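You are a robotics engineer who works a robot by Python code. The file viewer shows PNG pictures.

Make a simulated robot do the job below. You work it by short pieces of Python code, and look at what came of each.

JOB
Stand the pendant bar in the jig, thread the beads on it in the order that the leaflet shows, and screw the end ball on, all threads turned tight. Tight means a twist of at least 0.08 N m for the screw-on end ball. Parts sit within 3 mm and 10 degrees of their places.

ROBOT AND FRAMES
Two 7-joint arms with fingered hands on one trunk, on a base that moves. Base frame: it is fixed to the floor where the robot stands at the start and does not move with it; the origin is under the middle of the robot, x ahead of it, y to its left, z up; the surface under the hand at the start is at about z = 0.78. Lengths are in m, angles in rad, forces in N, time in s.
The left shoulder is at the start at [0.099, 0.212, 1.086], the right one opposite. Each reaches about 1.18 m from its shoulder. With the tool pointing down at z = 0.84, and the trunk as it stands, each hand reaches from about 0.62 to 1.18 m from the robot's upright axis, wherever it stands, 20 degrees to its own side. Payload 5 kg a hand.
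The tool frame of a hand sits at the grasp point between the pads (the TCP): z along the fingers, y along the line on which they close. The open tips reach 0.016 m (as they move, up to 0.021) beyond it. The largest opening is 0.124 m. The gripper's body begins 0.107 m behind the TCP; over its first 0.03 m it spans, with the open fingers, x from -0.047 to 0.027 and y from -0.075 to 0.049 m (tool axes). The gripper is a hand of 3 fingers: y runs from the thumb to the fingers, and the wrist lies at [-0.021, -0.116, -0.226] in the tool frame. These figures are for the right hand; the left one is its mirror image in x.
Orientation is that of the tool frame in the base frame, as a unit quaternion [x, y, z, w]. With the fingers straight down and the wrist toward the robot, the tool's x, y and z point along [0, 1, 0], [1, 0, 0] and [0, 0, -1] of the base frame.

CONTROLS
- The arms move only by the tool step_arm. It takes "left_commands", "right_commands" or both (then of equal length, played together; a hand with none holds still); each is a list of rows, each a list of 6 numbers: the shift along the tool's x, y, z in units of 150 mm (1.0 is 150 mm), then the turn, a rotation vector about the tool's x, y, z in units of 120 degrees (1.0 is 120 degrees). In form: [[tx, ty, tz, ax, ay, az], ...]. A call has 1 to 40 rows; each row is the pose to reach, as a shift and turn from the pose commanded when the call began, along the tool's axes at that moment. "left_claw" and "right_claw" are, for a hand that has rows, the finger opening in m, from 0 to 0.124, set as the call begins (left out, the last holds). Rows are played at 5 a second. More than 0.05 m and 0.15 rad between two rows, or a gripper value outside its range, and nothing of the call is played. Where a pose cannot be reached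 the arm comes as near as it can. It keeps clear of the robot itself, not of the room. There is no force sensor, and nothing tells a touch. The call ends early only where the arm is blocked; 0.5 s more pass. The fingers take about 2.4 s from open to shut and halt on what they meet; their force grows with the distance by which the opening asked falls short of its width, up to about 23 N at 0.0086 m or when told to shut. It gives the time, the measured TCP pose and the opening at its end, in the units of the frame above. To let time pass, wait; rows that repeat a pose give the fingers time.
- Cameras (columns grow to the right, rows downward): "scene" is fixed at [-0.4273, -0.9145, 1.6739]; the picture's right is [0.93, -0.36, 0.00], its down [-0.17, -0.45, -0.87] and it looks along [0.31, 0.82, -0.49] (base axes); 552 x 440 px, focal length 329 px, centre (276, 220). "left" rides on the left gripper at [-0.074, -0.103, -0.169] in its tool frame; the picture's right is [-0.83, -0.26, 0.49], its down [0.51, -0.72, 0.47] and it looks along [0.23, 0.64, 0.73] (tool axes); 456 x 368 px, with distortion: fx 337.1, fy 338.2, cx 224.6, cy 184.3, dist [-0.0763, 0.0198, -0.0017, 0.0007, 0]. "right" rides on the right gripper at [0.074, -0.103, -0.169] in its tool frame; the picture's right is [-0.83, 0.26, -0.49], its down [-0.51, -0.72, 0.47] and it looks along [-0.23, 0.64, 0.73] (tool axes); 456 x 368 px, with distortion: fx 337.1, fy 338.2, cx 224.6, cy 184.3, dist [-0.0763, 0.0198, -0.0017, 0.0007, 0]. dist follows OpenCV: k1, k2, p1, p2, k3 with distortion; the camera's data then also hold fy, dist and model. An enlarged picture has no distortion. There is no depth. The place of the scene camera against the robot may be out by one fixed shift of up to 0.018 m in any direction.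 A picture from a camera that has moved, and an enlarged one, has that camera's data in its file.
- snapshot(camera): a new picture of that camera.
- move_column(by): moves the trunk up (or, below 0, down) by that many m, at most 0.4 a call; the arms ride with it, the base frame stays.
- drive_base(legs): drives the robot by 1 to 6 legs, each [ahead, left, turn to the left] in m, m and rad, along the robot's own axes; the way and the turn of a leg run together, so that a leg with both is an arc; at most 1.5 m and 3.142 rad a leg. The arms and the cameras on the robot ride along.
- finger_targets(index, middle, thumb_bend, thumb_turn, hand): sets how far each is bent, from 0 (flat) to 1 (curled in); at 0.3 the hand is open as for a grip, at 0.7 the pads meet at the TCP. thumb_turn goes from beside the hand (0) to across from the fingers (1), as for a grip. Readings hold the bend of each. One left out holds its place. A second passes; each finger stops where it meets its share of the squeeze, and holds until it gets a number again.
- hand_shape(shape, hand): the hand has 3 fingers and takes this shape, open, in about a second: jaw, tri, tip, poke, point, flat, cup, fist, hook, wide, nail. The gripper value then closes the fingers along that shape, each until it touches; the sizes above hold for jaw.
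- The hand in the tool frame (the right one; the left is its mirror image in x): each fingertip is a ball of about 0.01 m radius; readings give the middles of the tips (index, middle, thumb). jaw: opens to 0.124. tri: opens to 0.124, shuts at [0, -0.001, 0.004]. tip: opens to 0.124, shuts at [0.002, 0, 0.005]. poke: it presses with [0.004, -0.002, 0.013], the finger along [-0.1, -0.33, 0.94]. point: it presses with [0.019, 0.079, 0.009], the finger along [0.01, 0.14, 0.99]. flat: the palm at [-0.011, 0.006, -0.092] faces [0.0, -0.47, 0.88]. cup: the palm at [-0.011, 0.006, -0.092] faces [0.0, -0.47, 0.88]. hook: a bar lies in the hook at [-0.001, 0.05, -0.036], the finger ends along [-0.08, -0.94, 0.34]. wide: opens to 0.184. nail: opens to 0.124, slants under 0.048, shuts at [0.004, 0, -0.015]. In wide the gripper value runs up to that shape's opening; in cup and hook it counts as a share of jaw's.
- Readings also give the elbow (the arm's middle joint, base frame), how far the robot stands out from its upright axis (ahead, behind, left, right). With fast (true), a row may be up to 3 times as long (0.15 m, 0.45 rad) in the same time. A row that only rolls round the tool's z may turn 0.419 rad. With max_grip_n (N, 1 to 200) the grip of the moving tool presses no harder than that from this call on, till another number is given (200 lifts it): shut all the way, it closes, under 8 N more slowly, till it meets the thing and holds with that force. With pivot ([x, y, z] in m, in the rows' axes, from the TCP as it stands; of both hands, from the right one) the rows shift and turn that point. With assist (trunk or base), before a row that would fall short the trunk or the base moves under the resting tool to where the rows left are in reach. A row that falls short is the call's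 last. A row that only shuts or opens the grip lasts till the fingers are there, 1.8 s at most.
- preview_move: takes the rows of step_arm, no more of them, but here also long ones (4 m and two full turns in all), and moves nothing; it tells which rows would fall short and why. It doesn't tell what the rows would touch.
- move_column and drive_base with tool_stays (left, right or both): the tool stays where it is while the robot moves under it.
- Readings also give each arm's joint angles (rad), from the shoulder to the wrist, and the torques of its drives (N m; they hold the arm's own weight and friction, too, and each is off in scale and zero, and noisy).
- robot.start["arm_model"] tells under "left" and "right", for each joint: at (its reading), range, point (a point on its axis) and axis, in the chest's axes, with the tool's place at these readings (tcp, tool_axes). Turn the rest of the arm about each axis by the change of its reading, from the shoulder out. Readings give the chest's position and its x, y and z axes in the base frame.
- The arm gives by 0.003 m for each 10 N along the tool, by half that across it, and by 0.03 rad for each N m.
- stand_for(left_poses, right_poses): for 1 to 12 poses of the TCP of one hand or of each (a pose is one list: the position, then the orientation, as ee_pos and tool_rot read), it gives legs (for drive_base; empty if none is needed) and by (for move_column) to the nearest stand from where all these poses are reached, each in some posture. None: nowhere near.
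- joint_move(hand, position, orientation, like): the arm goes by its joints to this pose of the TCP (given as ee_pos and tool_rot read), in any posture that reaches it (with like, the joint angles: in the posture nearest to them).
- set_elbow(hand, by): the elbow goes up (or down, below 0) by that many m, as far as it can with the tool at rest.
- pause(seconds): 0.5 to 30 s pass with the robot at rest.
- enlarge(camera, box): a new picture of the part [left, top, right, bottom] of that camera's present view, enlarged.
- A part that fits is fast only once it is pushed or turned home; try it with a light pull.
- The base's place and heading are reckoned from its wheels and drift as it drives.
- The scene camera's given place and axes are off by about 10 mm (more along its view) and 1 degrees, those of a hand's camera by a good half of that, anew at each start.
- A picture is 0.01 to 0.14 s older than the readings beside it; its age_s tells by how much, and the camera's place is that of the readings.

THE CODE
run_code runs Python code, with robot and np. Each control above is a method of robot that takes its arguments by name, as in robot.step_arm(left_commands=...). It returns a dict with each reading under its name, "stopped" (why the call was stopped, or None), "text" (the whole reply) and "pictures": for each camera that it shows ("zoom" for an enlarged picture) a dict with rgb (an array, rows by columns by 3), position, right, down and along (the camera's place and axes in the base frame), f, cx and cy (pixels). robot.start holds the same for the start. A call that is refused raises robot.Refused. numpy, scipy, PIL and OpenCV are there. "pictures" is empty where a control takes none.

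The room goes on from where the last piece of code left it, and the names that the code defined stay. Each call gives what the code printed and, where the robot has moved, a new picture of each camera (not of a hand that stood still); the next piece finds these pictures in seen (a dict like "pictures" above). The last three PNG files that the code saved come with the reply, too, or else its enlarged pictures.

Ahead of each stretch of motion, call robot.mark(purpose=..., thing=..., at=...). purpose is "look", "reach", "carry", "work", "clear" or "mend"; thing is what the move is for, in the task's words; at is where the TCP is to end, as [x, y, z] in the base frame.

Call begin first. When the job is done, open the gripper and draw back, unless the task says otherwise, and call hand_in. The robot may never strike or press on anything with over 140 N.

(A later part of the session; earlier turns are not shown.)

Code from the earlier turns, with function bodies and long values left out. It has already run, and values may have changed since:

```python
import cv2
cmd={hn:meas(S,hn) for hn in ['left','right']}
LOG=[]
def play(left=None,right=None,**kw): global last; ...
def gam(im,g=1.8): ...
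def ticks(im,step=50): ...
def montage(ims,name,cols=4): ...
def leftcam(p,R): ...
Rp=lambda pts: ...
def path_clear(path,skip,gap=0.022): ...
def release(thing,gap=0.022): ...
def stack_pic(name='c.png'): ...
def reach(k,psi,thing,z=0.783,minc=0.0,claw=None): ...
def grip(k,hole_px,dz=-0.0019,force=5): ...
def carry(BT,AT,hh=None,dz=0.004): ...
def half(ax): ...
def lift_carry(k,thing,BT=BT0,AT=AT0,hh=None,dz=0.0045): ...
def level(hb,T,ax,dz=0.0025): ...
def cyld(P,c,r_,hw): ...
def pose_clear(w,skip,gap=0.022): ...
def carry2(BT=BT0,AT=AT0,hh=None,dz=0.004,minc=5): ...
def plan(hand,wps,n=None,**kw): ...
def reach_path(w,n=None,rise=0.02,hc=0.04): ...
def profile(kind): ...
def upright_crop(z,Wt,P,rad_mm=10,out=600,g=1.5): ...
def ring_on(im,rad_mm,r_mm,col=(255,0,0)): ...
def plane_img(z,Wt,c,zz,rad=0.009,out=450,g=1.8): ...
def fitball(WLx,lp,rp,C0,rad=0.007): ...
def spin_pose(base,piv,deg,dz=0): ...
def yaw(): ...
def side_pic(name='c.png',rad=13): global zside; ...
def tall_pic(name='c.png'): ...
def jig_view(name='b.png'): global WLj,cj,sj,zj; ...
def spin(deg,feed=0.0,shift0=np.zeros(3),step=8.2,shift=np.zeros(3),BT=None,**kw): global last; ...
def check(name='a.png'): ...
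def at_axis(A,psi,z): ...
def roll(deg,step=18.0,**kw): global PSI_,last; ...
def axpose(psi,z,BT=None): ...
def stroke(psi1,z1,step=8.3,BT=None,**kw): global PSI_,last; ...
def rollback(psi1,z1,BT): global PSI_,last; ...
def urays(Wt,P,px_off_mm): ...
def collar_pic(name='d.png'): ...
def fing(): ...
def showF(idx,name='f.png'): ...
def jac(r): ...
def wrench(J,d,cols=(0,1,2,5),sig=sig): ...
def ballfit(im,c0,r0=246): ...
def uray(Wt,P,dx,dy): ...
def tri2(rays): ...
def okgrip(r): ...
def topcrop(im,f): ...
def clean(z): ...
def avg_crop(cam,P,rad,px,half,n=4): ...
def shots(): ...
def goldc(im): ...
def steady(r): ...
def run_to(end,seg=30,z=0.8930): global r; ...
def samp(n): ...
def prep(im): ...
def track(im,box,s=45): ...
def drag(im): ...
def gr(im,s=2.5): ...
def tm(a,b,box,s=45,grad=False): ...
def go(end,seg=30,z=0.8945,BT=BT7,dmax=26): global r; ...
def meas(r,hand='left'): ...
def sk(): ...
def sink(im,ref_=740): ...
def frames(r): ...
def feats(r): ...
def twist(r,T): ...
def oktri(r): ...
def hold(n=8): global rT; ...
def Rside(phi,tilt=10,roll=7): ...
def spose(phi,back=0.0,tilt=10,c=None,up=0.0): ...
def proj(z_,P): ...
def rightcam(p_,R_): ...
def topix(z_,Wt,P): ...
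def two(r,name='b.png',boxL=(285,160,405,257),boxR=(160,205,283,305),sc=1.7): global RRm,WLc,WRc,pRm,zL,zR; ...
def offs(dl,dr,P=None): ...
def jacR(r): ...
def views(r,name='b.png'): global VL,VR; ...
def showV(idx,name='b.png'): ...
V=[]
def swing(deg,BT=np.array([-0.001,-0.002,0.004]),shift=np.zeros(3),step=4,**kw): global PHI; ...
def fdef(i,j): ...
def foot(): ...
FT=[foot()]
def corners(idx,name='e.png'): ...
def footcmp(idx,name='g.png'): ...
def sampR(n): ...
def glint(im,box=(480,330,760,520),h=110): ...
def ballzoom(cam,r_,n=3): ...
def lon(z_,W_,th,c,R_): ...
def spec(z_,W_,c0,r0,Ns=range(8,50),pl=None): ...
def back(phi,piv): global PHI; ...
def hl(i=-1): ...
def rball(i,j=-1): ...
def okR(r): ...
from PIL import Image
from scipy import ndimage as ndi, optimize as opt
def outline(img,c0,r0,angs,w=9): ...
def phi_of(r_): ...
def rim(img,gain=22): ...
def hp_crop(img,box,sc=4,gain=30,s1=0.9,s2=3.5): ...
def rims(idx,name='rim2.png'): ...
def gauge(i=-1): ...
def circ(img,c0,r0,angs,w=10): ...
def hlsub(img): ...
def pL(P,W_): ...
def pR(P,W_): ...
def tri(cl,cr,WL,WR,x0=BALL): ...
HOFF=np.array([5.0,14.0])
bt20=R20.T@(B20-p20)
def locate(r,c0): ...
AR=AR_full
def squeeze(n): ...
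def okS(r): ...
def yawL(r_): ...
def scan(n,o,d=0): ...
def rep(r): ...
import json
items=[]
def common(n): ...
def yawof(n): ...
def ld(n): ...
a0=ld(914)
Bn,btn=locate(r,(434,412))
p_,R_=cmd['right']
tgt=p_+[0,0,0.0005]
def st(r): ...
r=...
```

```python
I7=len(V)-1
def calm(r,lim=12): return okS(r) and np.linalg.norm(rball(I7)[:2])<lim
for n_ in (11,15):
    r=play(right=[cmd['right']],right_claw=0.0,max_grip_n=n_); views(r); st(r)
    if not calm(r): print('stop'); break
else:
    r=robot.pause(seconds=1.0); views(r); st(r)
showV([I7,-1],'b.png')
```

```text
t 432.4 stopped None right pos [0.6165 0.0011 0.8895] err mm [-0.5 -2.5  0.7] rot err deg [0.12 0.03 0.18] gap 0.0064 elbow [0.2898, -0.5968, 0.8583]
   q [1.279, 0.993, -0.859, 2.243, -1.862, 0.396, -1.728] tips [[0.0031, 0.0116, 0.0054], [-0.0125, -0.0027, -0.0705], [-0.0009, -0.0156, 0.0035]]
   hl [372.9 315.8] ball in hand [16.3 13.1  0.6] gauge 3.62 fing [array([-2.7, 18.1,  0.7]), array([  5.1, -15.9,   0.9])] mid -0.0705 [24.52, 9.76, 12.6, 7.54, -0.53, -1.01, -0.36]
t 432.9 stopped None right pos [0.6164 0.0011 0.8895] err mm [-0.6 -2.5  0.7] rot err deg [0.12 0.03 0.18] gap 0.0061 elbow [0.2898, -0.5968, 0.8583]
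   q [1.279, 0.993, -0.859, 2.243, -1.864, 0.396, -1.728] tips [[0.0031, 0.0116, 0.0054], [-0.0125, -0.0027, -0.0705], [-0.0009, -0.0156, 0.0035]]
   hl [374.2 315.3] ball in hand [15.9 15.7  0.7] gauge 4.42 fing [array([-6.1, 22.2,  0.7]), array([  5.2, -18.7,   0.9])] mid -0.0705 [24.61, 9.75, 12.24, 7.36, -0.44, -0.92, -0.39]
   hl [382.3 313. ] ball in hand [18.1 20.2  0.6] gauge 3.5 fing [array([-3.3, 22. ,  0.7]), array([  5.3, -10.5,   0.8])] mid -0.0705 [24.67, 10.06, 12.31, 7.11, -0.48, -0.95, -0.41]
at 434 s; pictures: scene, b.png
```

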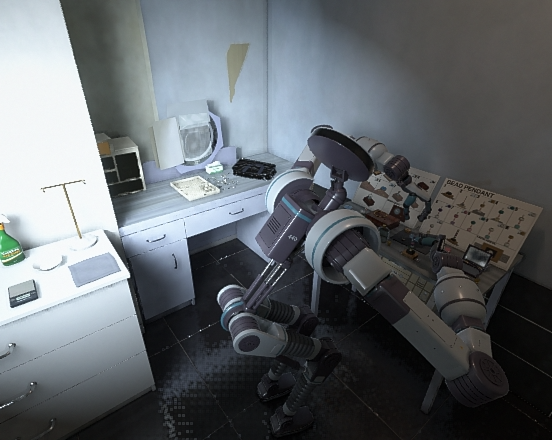

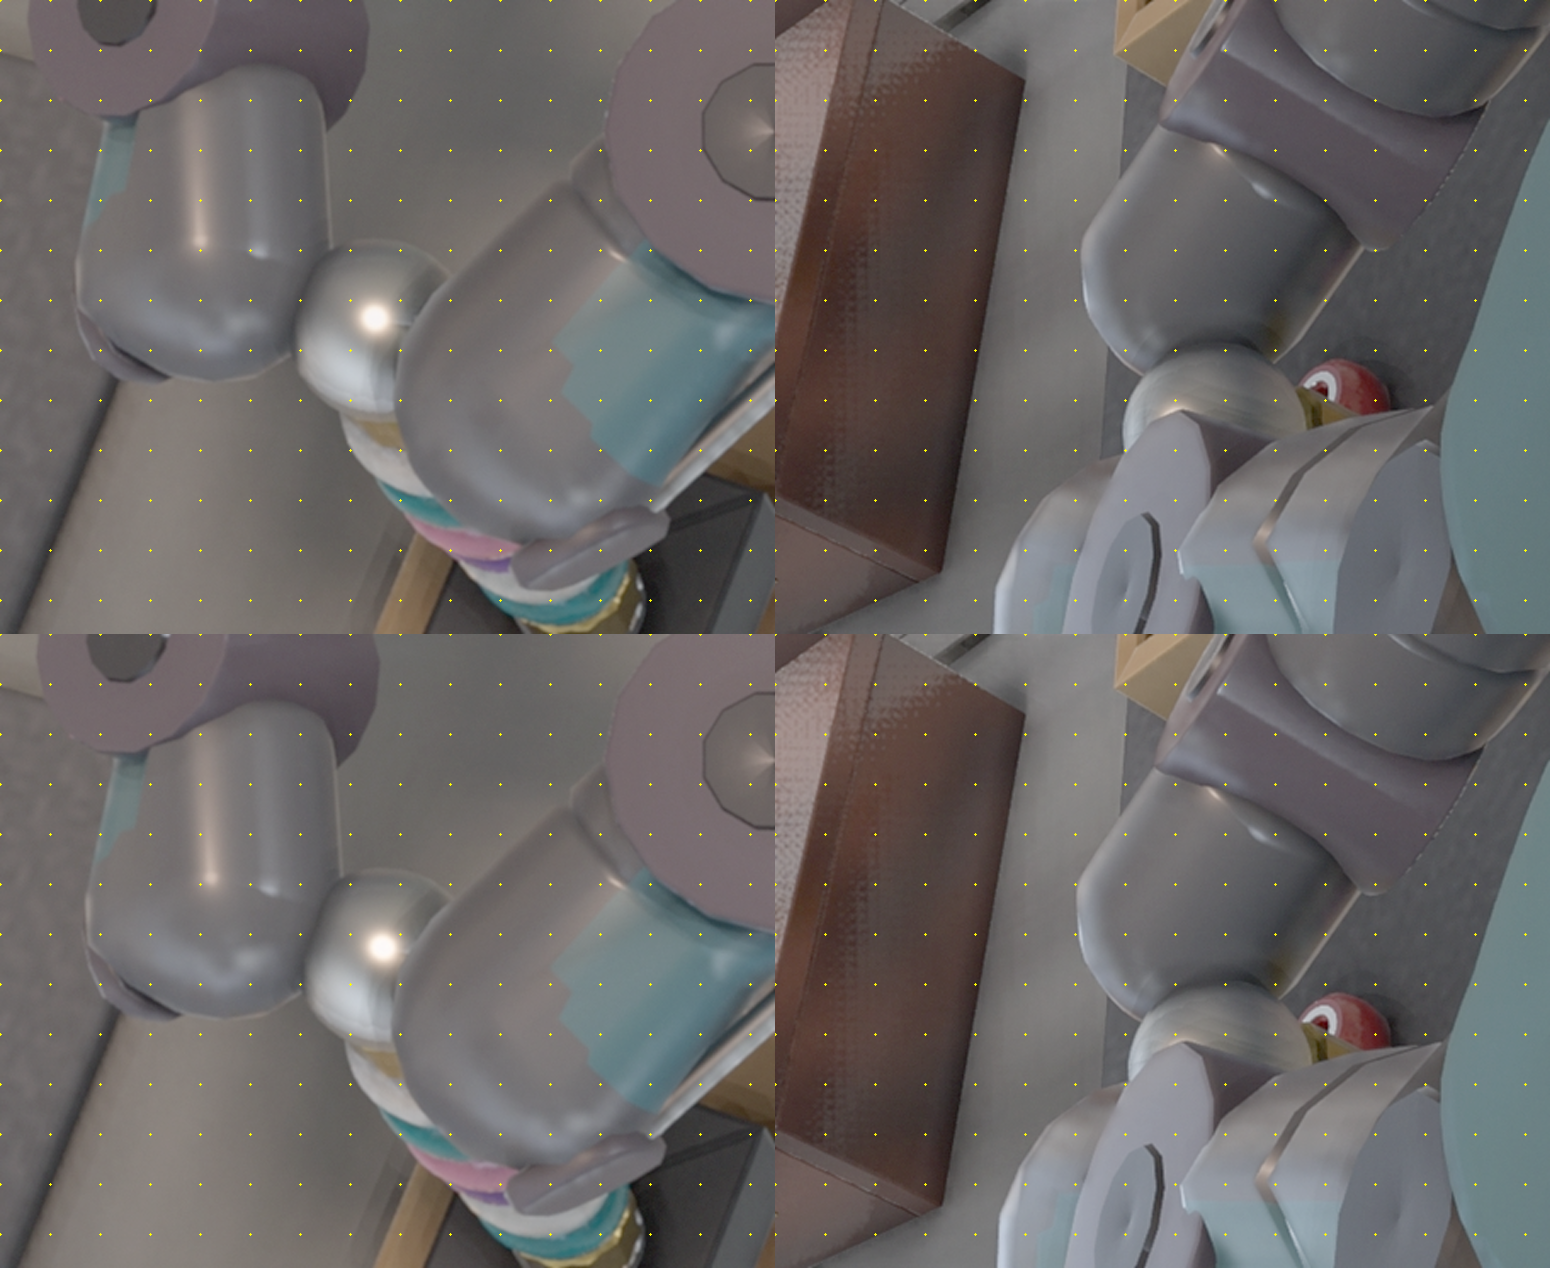

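```python
I7=len(V)-1
for n_ in (19,200):
    r=play(right=[cmd['right']],right_claw=0.0,max_grip_n=n_); views(r); st(r)
    if not calm(r) or gauge()>6.5: print('stop'); break
showV([I7,-1],'b.png')
```

```text
t 434.6 stopped None right pos [0.6171 0.0025 0.8914] err mm [ 0.1 -1.1  2.6] rot err deg [ 0.08 -0.03  0.24] gap 0.0071 elbow [0.2899, -0.5972, 0.8588]
   q [1.281, 0.993, -0.859, 2.244, -1.862, 0.396, -1.728] tips [[0.0031, 0.0097, 0.0053], [-0.0125, -0.0027, -0.0705], [-0.0011, -0.0148, 0.0032]]
   hl [380.  288.6] ball in hand [38.7 40.   0.4] gauge 5.56 fing [array([-7.7, 25.8,  0.7]), array([ 22.8, -19.8,   0.8])] mid -0.0705 [22.03, 10.34, 9.7, 5.81, -0.66, 0.3, -0.62]
stop
at 435 s; pictures: scene, b.png
```

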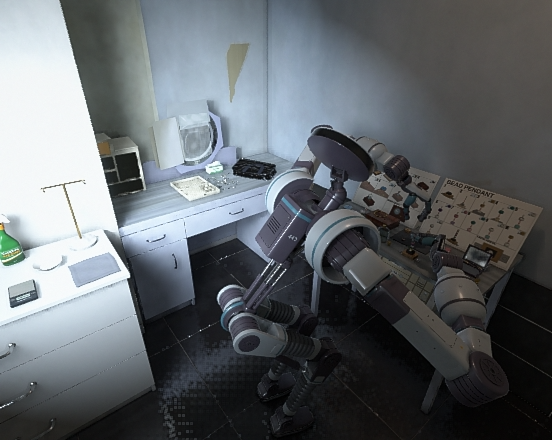

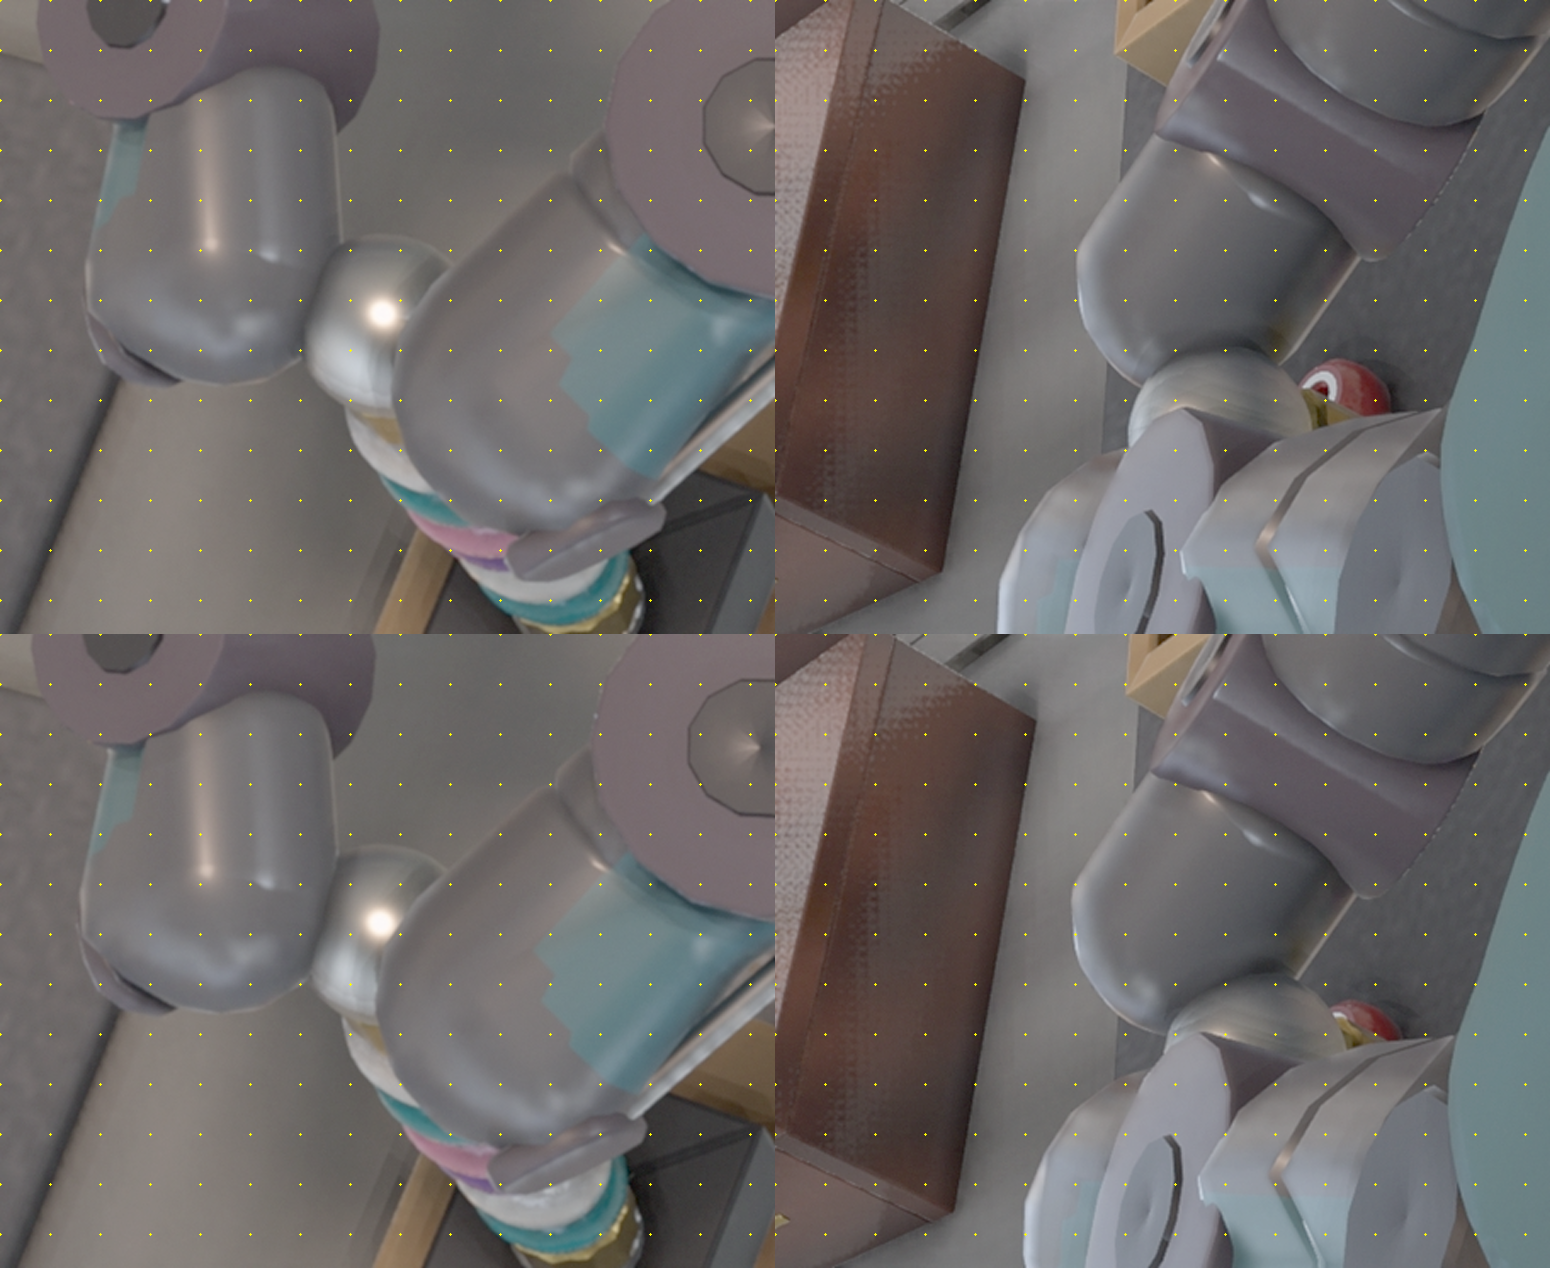

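```python
robot.mark(purpose='clear',thing='screw-on end ball',at=[float(x) for x in cmd['right'][0]])
r=play(right=[cmd['right']],right_claw=0.032,max_grip_n=4); views(r); print(hlsub(V[-1][0]))
showV([-2,-1],'b.png')
```

```text
t 436.3 stopped None right pos [0.6166 0.0019 0.8897] err mm [-0.4 -1.7  0.9] rot err deg [0.01 0.03 0.3 ] gap 0.0341 elbow [0.2863, -0.6009, 0.8584]
   q [1.279, 0.993, -0.859, 2.243, -1.864, 0.396, -1.73] tips [[0.0008, 0.0256, 0.0052], [-0.0117, -0.0043, -0.0581], [0.0001, -0.0267, 0.0032]]
[358.2103 309.4295]
at 436 s; pictures: scene, right, b.png
```

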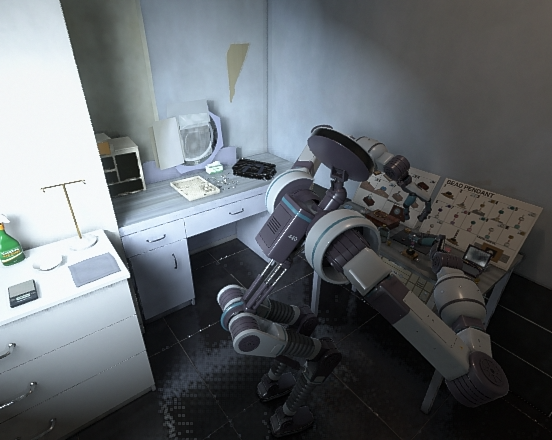

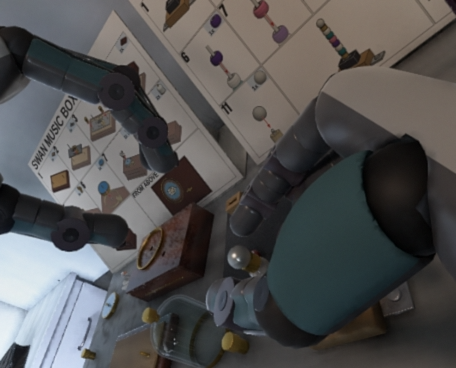

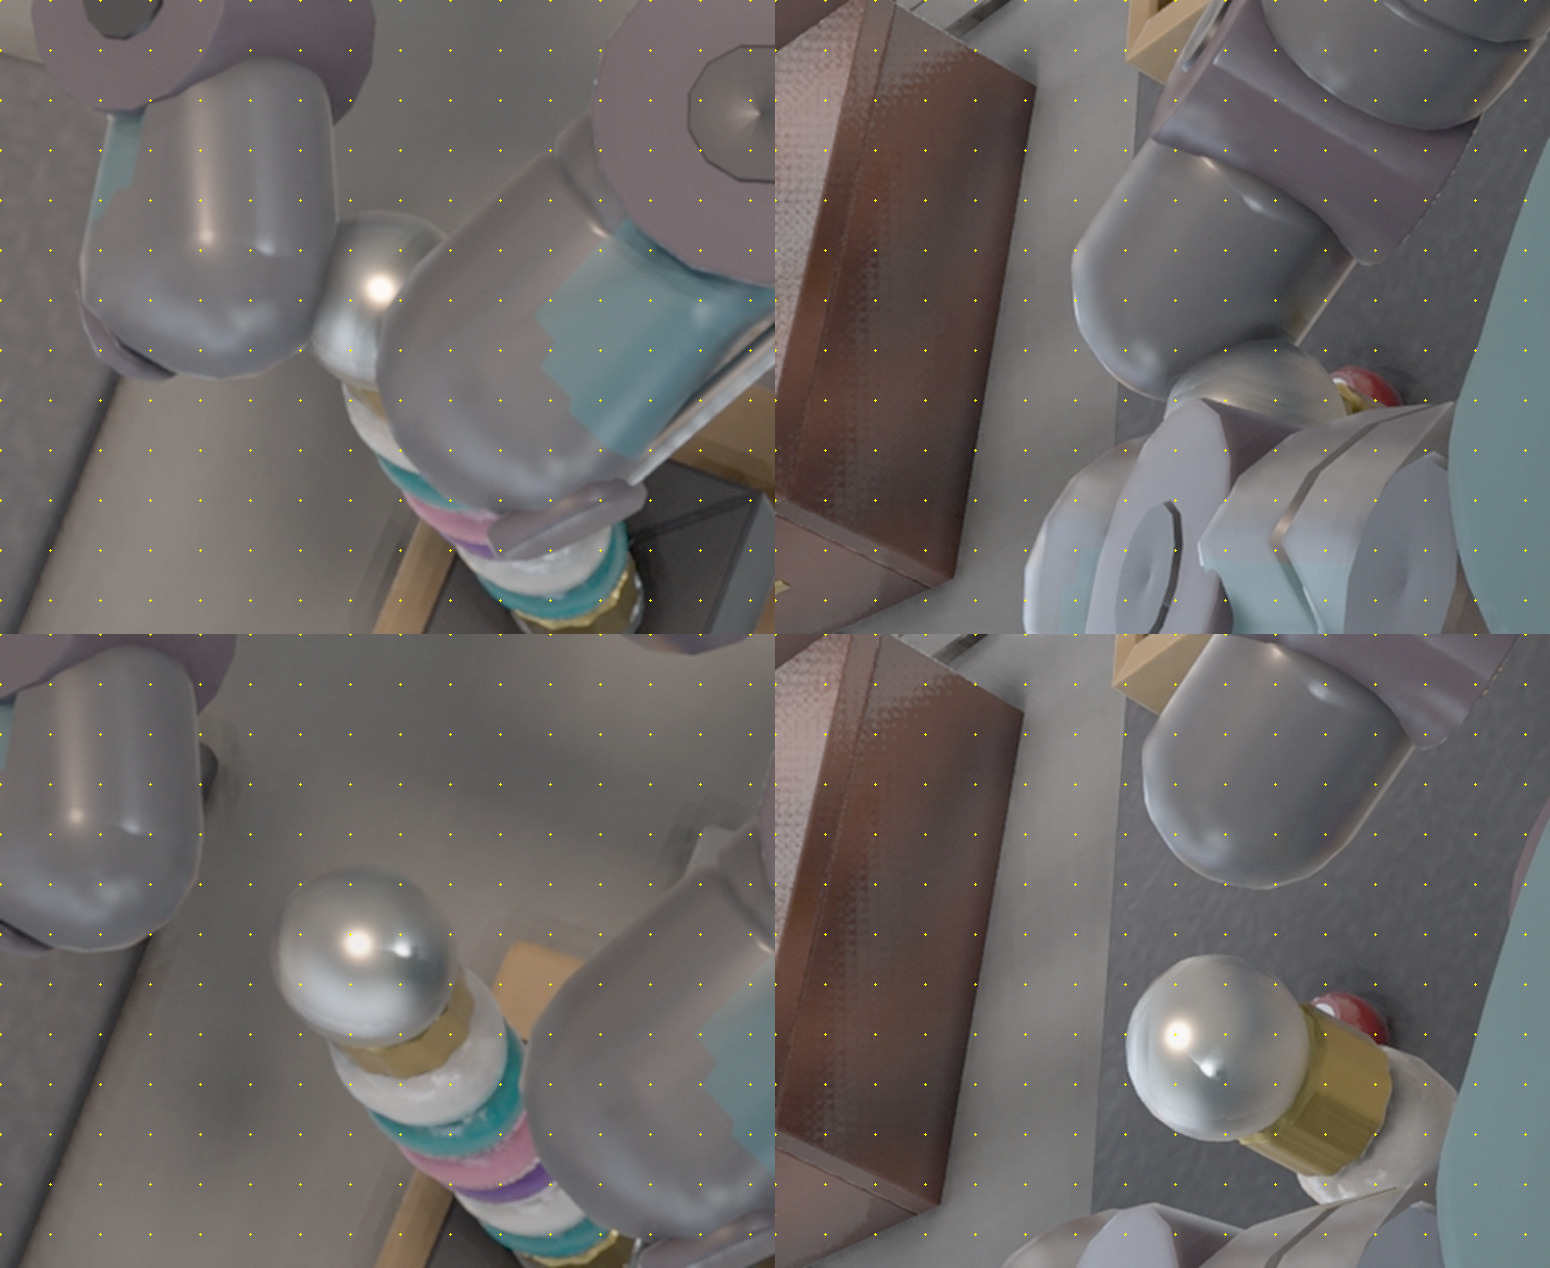

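```python
A_=np.r_[np.arange(190,235,3),np.arange(305,365,3)]
for n in ('357_zoom','361_zoom','368_zoom','372_zoom'):
    im_=common(n); print(n,circ(im_,(282,215),88,A_,8),'thumb',tm(common('357_zoom'),im_,(110,250,430,400),15,True).round(2),'index',tm(common('357_zoom'),im_,(150,20,390,120),15,True).round(2))
for a in items[:150]:
    if 'zoom' in a[1]: print(a[1],np.round(a[2],4),a[3:])
```

```text
357_zoom [280.9 215.5  89.2] thumb [ 0.   -0.02  1.  ] index [ 0.   -0.01  1.  ]
361_zoom [281.9 214.8  89. ] thumb [0.05 0.75 0.61] index [0.38 4.3  0.52]
368_zoom [281.9 214.4  88.9] thumb [ 0.78 -0.38  0.55] index [-0.43  5.18  0.48]
372_zoom [281.8 214.9  88.9] thumb [0.   0.24 0.48] index [-0.06  2.71  0.54]
006_zoom [0.554  0.3829 1.0923] (920.6, -207.1, 528.5)
007_zoom [0.554  0.3829 1.0923] (808.4, -131.2, 295.7)
010_zoom [0.554  0.3829 1.0923] (2448.3, -1035.2, 513.3)
012_zoom [0.554  0.3829 1.0923] (1249.3, 394.8, 276.6)
027_zoom [0.745  0.1787 0.9334] (549.3, 57.0, 56.9)
030_zoom [0.745  0.1787 0.9334] (1896.7, -731.2, -709.7)
031_zoom [0.745  0.1787 0.9334] (1963.2, -448.9, -580.0)
032_zoom [0.745  0.1787 0.9334] (2008.2, -205.5, -250.8)
033_zoom [0.745  0.1787 0.9334] (1959.6, -642.5, -317.5)
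034_zoom [0.745  0.1787 0.9334] (2003.6, -365.9, 67.0)
035_zoom [0.745  0.1787 0.9334] (2031.0, -413.5, 272.6)
036_zoom [0.745  0.1787 0.9334] (2051.7, 40.8, -332.7)
037_zoom [0.745  0.1787 0.9334] (2012.0, -162.9, -470.9)
038_zoom [0.745  0.1787 0.9334] (1905.2, -813.7, -495.4)
039_zoom [0.745  0.1787 0.9334] (1919.5, -910.7, -83.4)
040_zoom [0.745  0.1787 0.9334] (1979.2, -671.2, 25.2)
041_zoom [0.745  0.1787 0.9334] (1938.3, -889.3, 97.2)
042_zoom [0.745  0.1787 0.9334] (2008.2, -559.3, 235.4)
056_zoom [0.745  0.1787 0.9334] (2038.0, 283.4, -30.1)
057_zoom [0.745  0.1787 0.9334] (2028.9, 158.4, -536.1)
066_zoom [0.7543 0.1733 0.8668] (1883.0, -703.6, -702.5)
067_zoom [0.7543 0.1733 0.8668] (1976.5, -361.9, -559.1)
068_zoom [0.7543 0.1733 0.8668] (2026.4, -80.9, -162.8)
069_zoom [0.7543 0.1733 0.8668] (1972.6, -603.9, -230.3)
070_zoom [0.7543 0.1733 0.8668] (2047.3, -282.3, 212.1)
071_zoom [0.7543 0.1733 0.8668] (2033.3, -335.0, 449.2)
072_zoom [0.7543 0.1733 0.8668] (2061.6, 293.6, -223.4)
073_zoom [0.7543 0.1733 0.8668] (1883.0, -803.7, -441.0)
074_zoom [0.7543 0.1733 0.8668] (1927.8, -914.1, 50.3)
075_zoom [0.7543 0.1733 0.8668] (1992.4, -639.5, 180.8)
076_zoom [0.7543 0.1733 0.8668] (1940.4, -902.1, 269.2)
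077_zoom [0.7543 0.1733 0.8668] (2010.4, -505.5, 411.1)
078_zoom [0.7543 0.1733 0.8668] (1534.6, 242.4, -142.5)
083_zoom [0.7505 0.1749 0.8663] (1534.6, 242.4, -142.5)
087_zoom [0.7504 0.1749 0.8664] (2021.8, 27.8, -374.3)
091_zoom [0.7505 0.1749 0.8664] (1534.6, 242.4, -142.5)
096_zoom [0.7511 0.177  0.8654] (1927.8, 257.8, -214.4)
100_zoom [0.7512 0.177  0.8653] (1927.8, 257.8, -214.4)
104_zoom [0.7513 0.1769 0.8655] (1927.8, 257.8, -214.4)
107_zoom [0.7513 0.1769 0.8655] (1897.1, 83.3, -299.7)
110_zoom [0.75   0.1763 0.9056] (1895.0, 60.5, -333.6)
114_zoom [0.6253 0.0033 0.8967] (1899.2, -29.5, -421.7)
118_zoom [0.6211 0.0078 0.8925] (2174.2, -52.8, -496.0)
122_zoom [0.6222 0.0071 0.8828] (2177.5, -26.8, -476.7)
126_zoom [0.6227 0.0085 0.8769] (2184.0, -1.4, -458.6)
131_zoom [0.6214 0.009  0.8744] (2164.1, -8.9, -459.6)
133_zoom [0.6214 0.009  0.8744] (2212.4, 308.3, -233.3)
137_zoom [0.6959 0.0593 0.8297] (1690.3, 190.5, -185.5)
141_zoom [0.6959 0.0593 0.8297] (1115.2, 270.5, -10.3)
143_zoom [0.6982 0.0598 0.7834] (2180.0, 297.0, -207.7)
148_zoom [0.6967 0.0599 0.7833] (2180.0, 310.4, -188.2)
152_zoom [0.6979 0.0596 0.8109] (2180.0, 310.4, -188.2)
156_zoom [0.6244 0.0117 0.8893] (2180.0, 245.2, -233.6)
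160_zoom [0.6233 0.0126 0.8772] (2182.6, 271.2, -208.2)
164_zoom [0.6231 0.0125 0.8773] (2164.1, -28.4, -407.1)
170_zoom [0.8082 0.0473 0.7839] (2180.0, 297.0, -207.7)
174_zoom [0.8063 0.0471 0.7812] (2209.7, 321.4, -206.6)
178_zoom [0.8081 0.0478 0.8079] (2209.7, 321.4, -206.6)
182_zoom [0.62   0.0092 0.8885] (2209.7, 268.3, -246.1)
186_zoom [0.6218 0.0098 0.8742] (2212.4, 281.6, -226.8)
193_zoom [0.7082 0.1611 0.7827] (2180.0, 297.0, -207.7)
199_zoom [0.7073 0.1607 0.8069] (2212.4, 308.3, -207.1)
203_zoom [0.6248 0.0084 0.8883] (2180.0, 258.0, -240.3)
207_zoom [0.6222 0.0116 0.8749] (2209.7, 294.9, -199.8)
215_zoom [0.7108 0.1115 0.7822] (2180.0, 297.0, -207.7)
220_zoom [0.7107 0.1113 0.7819] (2212.4, 308.3, -207.1)
223_zoom [0.6213 0.0104 0.8875] (2180.0, 258.0, -226.9)
227_zoom [0.6211 0.0117 0.8903] (2212.4, 235.3, -239.9)
231_zoom [0.6231 0.0131 0.8789] (2180.0, 258.0, -220.5)
238_zoom [0.7171 0.0352 0.7821] (2180.0, 297.0, -207.7)
244_zoom [0.7154 0.0368 0.8071] (2180.0, 323.2, -188.2)
248_zoom [0.6213 0.0109 0.8877] (2180.0, 264.7, -233.6)
252_zoom [0.6226 0.0095 0.8759] (2180.0, 297.0, -214.1)
268_zoom [0.6517 0.1618 0.7832] (2180.0, 297.0, -207.7)
274_zoom [0.6533 0.1605 0.8069] (2180.0, 329.9, -201.3)
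278_zoom [0.6224 0.0104 0.8878] (2212.4, 261.9, -233.1)
282_zoom [0.6213 0.0099 0.8758] (2212.4, 288.4, -206.7)
292_zoom [0.7677 0.145  0.7834] (2180.0, 297.0, -207.7)
298_zoom [0.7685 0.144  0.8079] (2212.4, 328.0, -200.2)
302_zoom [0.623  0.0109 0.8874] (2180.0, 258.0, -220.5)
306_zoom [0.6227 0.0114 0.877 ] (2180.0, 284.2, -201.0)
313_zoom [0.7783 0.0427 0.7845] (2209.7, 294.9, -213.1)
319_zoom [0.7778 0.0417 0.8085] (2180.0, 323.2, -194.6)
323_zoom [0.6225 0.0111 0.8901] (2212.4, 242.0, -233.1)
327_zoom [0.6228 0.0112 0.8782] (2212.4, 261.9, -220.1)
332_zoom [0.6228 0.0113 0.8782] (2212.4, 261.9, -220.1)
336_zoom [0.7872 0.0859 0.7826] (2212.4, 301.4, -206.7)
339_zoom [0.7872 0.0859 0.7826] (1240.1, 435.9, -363.3)
345_zoom [0.7607 0.1578 0.8246] (2201.5, 142.9, -390.0)
at 436 s; pictures: none, as the robot has not moved
```

```python
def common2(n,f0=2200.,cx0=290.,cy0=-190.):
    j_=json.load(open('pics/'+n+'.json')); a_=np.asarray(Image.open('pics/'+n+'.png').convert('RGB')); s_=f0/j_['f']
    M_=np.array([[s_,0,cx0-s_*j_['cx']],[0,s_,cy0-s_*j_['cy']]]); return gam(cv2.warpAffine(a_,M_,(600,480),flags=cv2.INTER_CUBIC),1.7)
ims=[]
for n in ('083_zoom','091_zoom','096_zoom','100_zoom','104_zoom','107_zoom'):
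    im_=ticks(common2(n).copy()); cv2.putText(im_,n,(5,25),0,0.8,(255,0,0),2); ims.append(im_)
montage(ims,'bar.png',3)
for r_ in LOG:
    if r_['clock']<42:
        t_=np.round(np.array(r_['left_fingertips'])*1000).astype(int)
        print(r_['clock'],r_['left_shape'],r_['left_ee_pos'],'gap',r_['left_finger_gap'],t_[0].tolist(),t_[1][2],t_[2].tolist(),r_['left_joint torques'])
```

```text
4.4 tip [0.7426, 0.1773, 0.9329] gap 0.0401 [-2, 29, 6] -58 [0, -30, 4] [36.04, 7.87, 15.08, 5.64, -0.55, 1.4, 0.45]
7.9 tip [0.7509, 0.1715, 0.8654] gap 0.0243 [-2, 22, 6] -57 [0, -24, 3] [35.89, 3.38, 16.97, 3.03, -0.63, 1.35, 0.27]
8.6 tip [0.749, 0.1728, 0.8649] gap 0.0138 [-4, 15, 6] -57 [0, -17, 3] [35.15, 3.12, 18.19, 2.76, -0.47, 1.24, 0.26]
9.7 tip [0.7491, 0.1728, 0.8648] gap 0.0003 [-4, 4, 4] -59 [0, -9, 3] [35.24, 1.79, 17.92, 2.48, -0.56, 1.29, 0.22]
13.8 tri [0.7491, 0.1728, 0.8648] gap 0.0129 [-12, 13, 4] 4 [-1, -13, 2] [35.72, 2.69, 18.45, 3.61, -0.63, 1.24, 0.16]
15.5 tip [0.7483, 0.1755, 0.8654] gap 0.085 [0, 53, 5] -56 [0, -54, 4] [35.46, 2.58, 18.13, 2.3, -0.45, 1.19, 0.25]
17.5 tip [0.7484, 0.1755, 0.8654] gap 0.0077 [-3, 14, 4] -56 [0, -14, 4] [35.08, 3.09, 18.08, 2.14, -0.5, 1.14, 0.26]
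18.4 tip [0.7485, 0.1754, 0.8655] gap 0.0 [-4, 5, 5] -60 [0, -12, 4] [34.94, 3.15, 18.22, 4.04, -0.6, 1.28, 0.21]
19.9 tip [0.7484, 0.1759, 0.906] gap 0.0 [-4, 5, 5] -63 [0, -12, 4] [36.23, 1.56, 18.53, 2.71, -0.45, 1.15, 0.31]
22.7 tip [0.6234, 0.0011, 0.897] gap 0.0 [-5, 6, 6] -63 [0, -12, 4] [35.51, -0.14, 15.99, 1.97, -1.09, 0.97, 0.22]
23.6 tip [0.6199, 0.0058, 0.8928] gap 0.0 [-5, 6, 6] -63 [0, -12, 4] [34.79, -0.03, 16.56, 2.4, -1.34, 0.75, 0.28]
25.1 tip [0.6201, 0.0063, 0.8813] gap 0.0 [-5, 6, 6] -63 [0, -12, 4] [34.47, 0.87, 16.05, 2.49, -1.25, 0.86, 0.37]
26.0 tip [0.6195, 0.0072, 0.877] gap 0.0 [-5, 6, 6] -63 [0, -12, 4] [34.02, 0.47, 14.87, 2.49, -0.81, 0.55, 0.21]
29.9 nail [0.6951, 0.0574, 0.8295] gap 0.0243 [-6, 20, -15] -58 [-3, -24, -17] [35.74, 1.7, 16.61, 4.06, -0.99, 1.0, 0.27]
31.4 nail [0.6972, 0.0592, 0.7835] gap 0.02 [-5, 20, -14] -58 [-3, -20, -16] [37.17, 2.52, 17.13, 4.69, -1.07, 0.92, 0.19]
31.9 nail [0.6945, 0.06, 0.7805] gap 0.0201 [-5, 20, -14] -58 [-3, -20, -16] [35.13, 3.22, 17.45, 5.48, -0.99, 0.79, 0.36]
33.4 nail [0.6947, 0.0601, 0.7829] gap 0.0052 [-6, 12, -14] -63 [-3, -13, -17] [35.27, 2.27, 16.38, 4.44, -0.72, 0.97, 0.22]
34.6 nail [0.6953, 0.0593, 0.8097] gap 0.0044 [-6, 11, -15] -69 [-2, -14, -16] [36.28, 1.32, 16.94, 3.97, -0.95, 0.79, 0.14]
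37.0 nail [0.6215, 0.0098, 0.8892] gap 0.0044 [-6, 11, -15] -69 [-2, -14, -16] [35.22, -0.33, 16.04, 1.61, -0.99, 0.78, 0.28]
38.3 nail [0.6212, 0.0107, 0.8781] gap 0.0044 [-6, 11, -15] -69 [-2, -14, -16] [34.78, -0.77, 16.16, 2.27, -1.19, 0.93, 0.25]
39.8 nail [0.621, 0.0106, 0.8782] gap 0.0218 [-5, 21, -14] -57 [-3, -22, -16] [35.17, 0.62, 16.03, 1.91, -1.16, 0.92, 0.1]
at 436 s; pictures: bar.png
```

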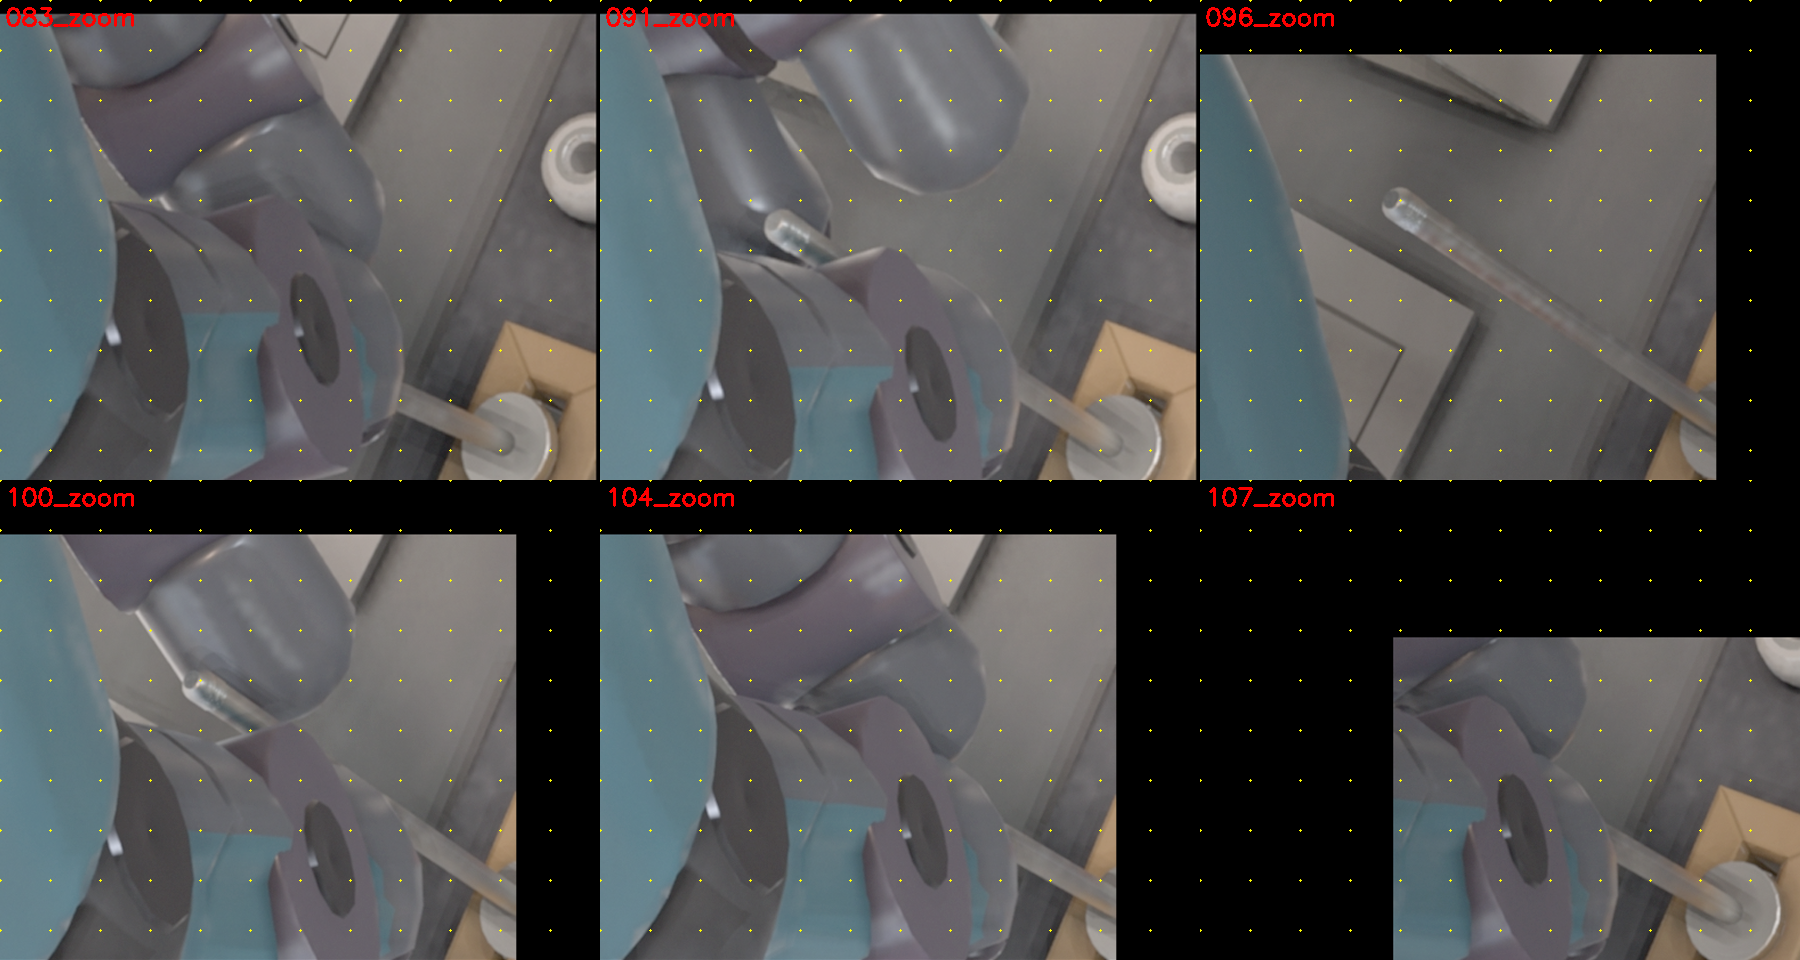

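```python
Bn,btn=locate(r,(443,413)); print('off in tool mm',np.round((btn-bt20)*1000,1))
p_,R_=cmd['right']; tgt=p_+[0,0,-0.0008]
robot.mark(purpose='reach',thing='screw-on end ball',at=[float(x) for x in tgt])
r=play(right=[(tgt,R_)]); views(r); Bn,btn=locate(r,(433,410)); print('off in tool mm',np.round((btn-bt20)*1000,1)); showV([4,-1],'b.png')
```

```text
ball [0.6178 0.0053 0.885 ] [-3.6 -3.5  0.1  5.1] in tool [-3.8  2.3  3.9] circle [443.4 413.8  93.2]
off in tool mm [-1.5  1.1  0.5]
t 436.8 stopped None right pos [0.6167 0.002  0.8876] err mm [-0.3 -1.6 -0.4] rot err deg [0.01 0.03 0.3 ] gap 0.0337 elbow [0.2863, -0.6009, 0.8584]
   q [1.278, 0.993, -0.86, 2.243, -1.864, 0.394, -1.731] tips [[0.0008, 0.0256, 0.0052], [-0.0124, -0.0051, -0.0564], [0.0001, -0.0267, 0.0032]]
ball [0.618  0.0052 0.8841] [-1.9 -1.9  0.   2.8] in tool [-2.7  2.2  3.5] circle [433.5 408.6  92.8]
off in tool mm [-0.4  1.   0.1]
at 437 s; pictures: scene, b.png
```

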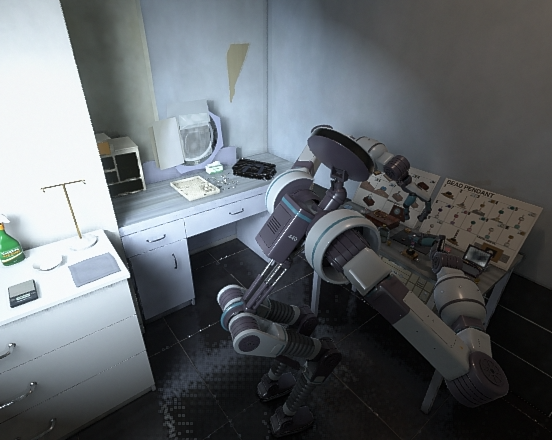

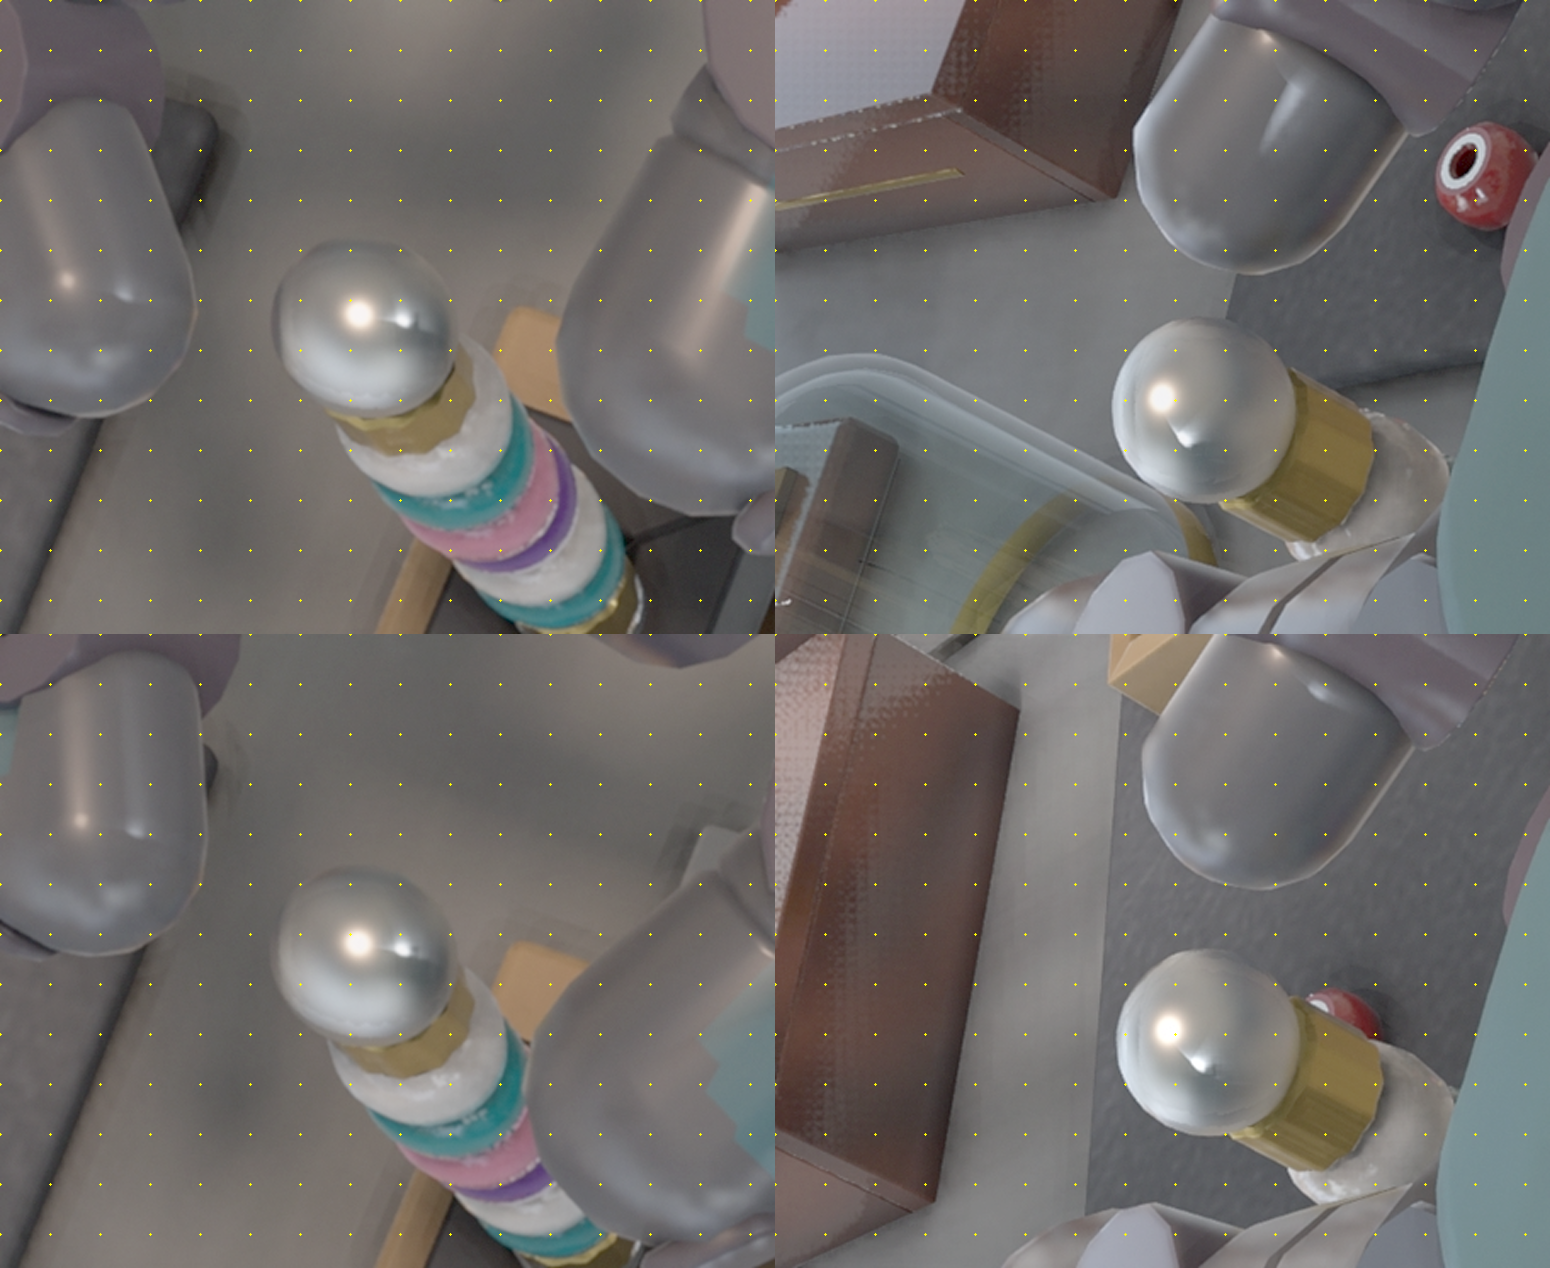

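```python
robot.mark(purpose='work',thing='screw-on end ball',at=[float(x) for x in cmd['right'][0]])
I8=len(V)-1; FT.append(foot()); F8=len(FT)-1
ARc=np.arange(185,345,3)
def bc(i=-1,c0=None):
    global CC
    c_=circ(V[i][1],CC if c0 is None else c0,93,ARc,14); 
    return c_
def edge(i=-1):
    # ball in the hand from its free left and right rims, radius held
    o_=[]
    A_=np.r_[np.arange(190,232,3),np.arange(305,350,3)]; c_=np.array(CC,float)
    for w_ in (16,8,5):
        q_=outline(V[i][1],c_,93,A_,w_); a_=np.radians(A_); P_=c_+np.c_[np.cos(a_),np.sin(a_)]*q_[:,:1]
        c_=opt.least_squares(lambda q:np.linalg.norm(P_-q,axis=1)-93,c_,loss='soft_l1',f_scale=0.7).x
    return np.round(c_,1)
CC=(433,420)
def st(r):
    global CC
    CC=edge(); print('   hl',np.round(hlsub(V[-1][0]),1),'ball',CC,'gauge',gauge(),'fing',fdef(21,-1),'mid',r['right_fingertips'][1][2],r['right_joint torques'])
for i in (7,11,22,26,30,44,45): CC=(430,420); print(i,edge(i))
CC=(433,420)
for n_ in (4,7.5,12):
    r=play(right=[cmd['right']],right_claw=0.0,max_grip_n=n_); views(r); st(r)
    if not okS(r): print('stop'); break
showV([7,-1],'b.png')
```

```text
7 [421.9 437. ]
11 [429.2 420.4]
22 [425.5 423.3]
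26 [428.  426.3]
30 [443.3 420.5]
44 [430.6 436.6]
45 [417.  427.1]
t 438.7 stopped None right pos [0.6167 0.0019 0.8877] err mm [-0.3 -1.7 -0.3] rot err deg [0.01 0.03 0.3 ] gap 0.0083 elbow [0.2863, -0.6009, 0.8584]
   q [1.278, 0.993, -0.86, 2.243, -1.864, 0.394, -1.731] tips [[0.0033, 0.0124, 0.0051], [-0.0122, -0.0052, -0.063], [0.0, -0.0169, 0.004]]
   hl [379.3 328.6] ball [435.5 421.1] gauge 0.51 fing [array([-3.9, 13.5,  0.7]), array([-4. ,  8.3,  0.9])] mid -0.063 [25.18, 9.87, 12.97, 7.89, -0.41, -1.3, -0.34]
t 439.4 stopped None right pos [0.6167 0.0019 0.8879] err mm [-0.3 -1.7 -0.1] rot err deg [0.01 0.03 0.3 ] gap 0.0059 elbow [0.2863, -0.6009, 0.8584]
   q [1.278, 0.993, -0.86, 2.243, -1.864, 0.394, -1.73] tips [[0.003, 0.0109, 0.0058], [-0.012, -0.0039, -0.0707], [-0.0001, -0.0163, 0.0044]]
   hl [381.8 331.6] ball [436.5 425.3] gauge 2.58 fing [array([-6.9, 26.4,  0.7]), array([-0.1,  2.6,  0.8])] mid -0.0707 [25.11, 9.87, 12.57, 7.5, -0.36, -1.05, -0.41]
t 440.0 stopped None right pos [0.6167 0.0019 0.8877] err mm [-0.3 -1.7 -0.3] rot err deg [0.01 0.03 0.3 ] gap 0.0054 elbow [0.2863, -0.6009, 0.8584]
   q [1.278, 0.993, -0.86, 2.243, -1.864, 0.394, -1.73] tips [[0.0045, 0.0104, 0.0066], [-0.0123, -0.0028, -0.0716], [-0.0003, -0.0173, 0.0022]]
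   hl [375.8 331. ] ball [434.6 421.3] gauge 4.1 fing [array([-19.9,  30.4,   0.7]), array([-0.7, -4.4,  0.9])] mid -0.0716 [24.37, 9.64, 12.79, 7.67, -0.52, -1.12, -0.37]
at 440 s; pictures: scene, right, b.png
```

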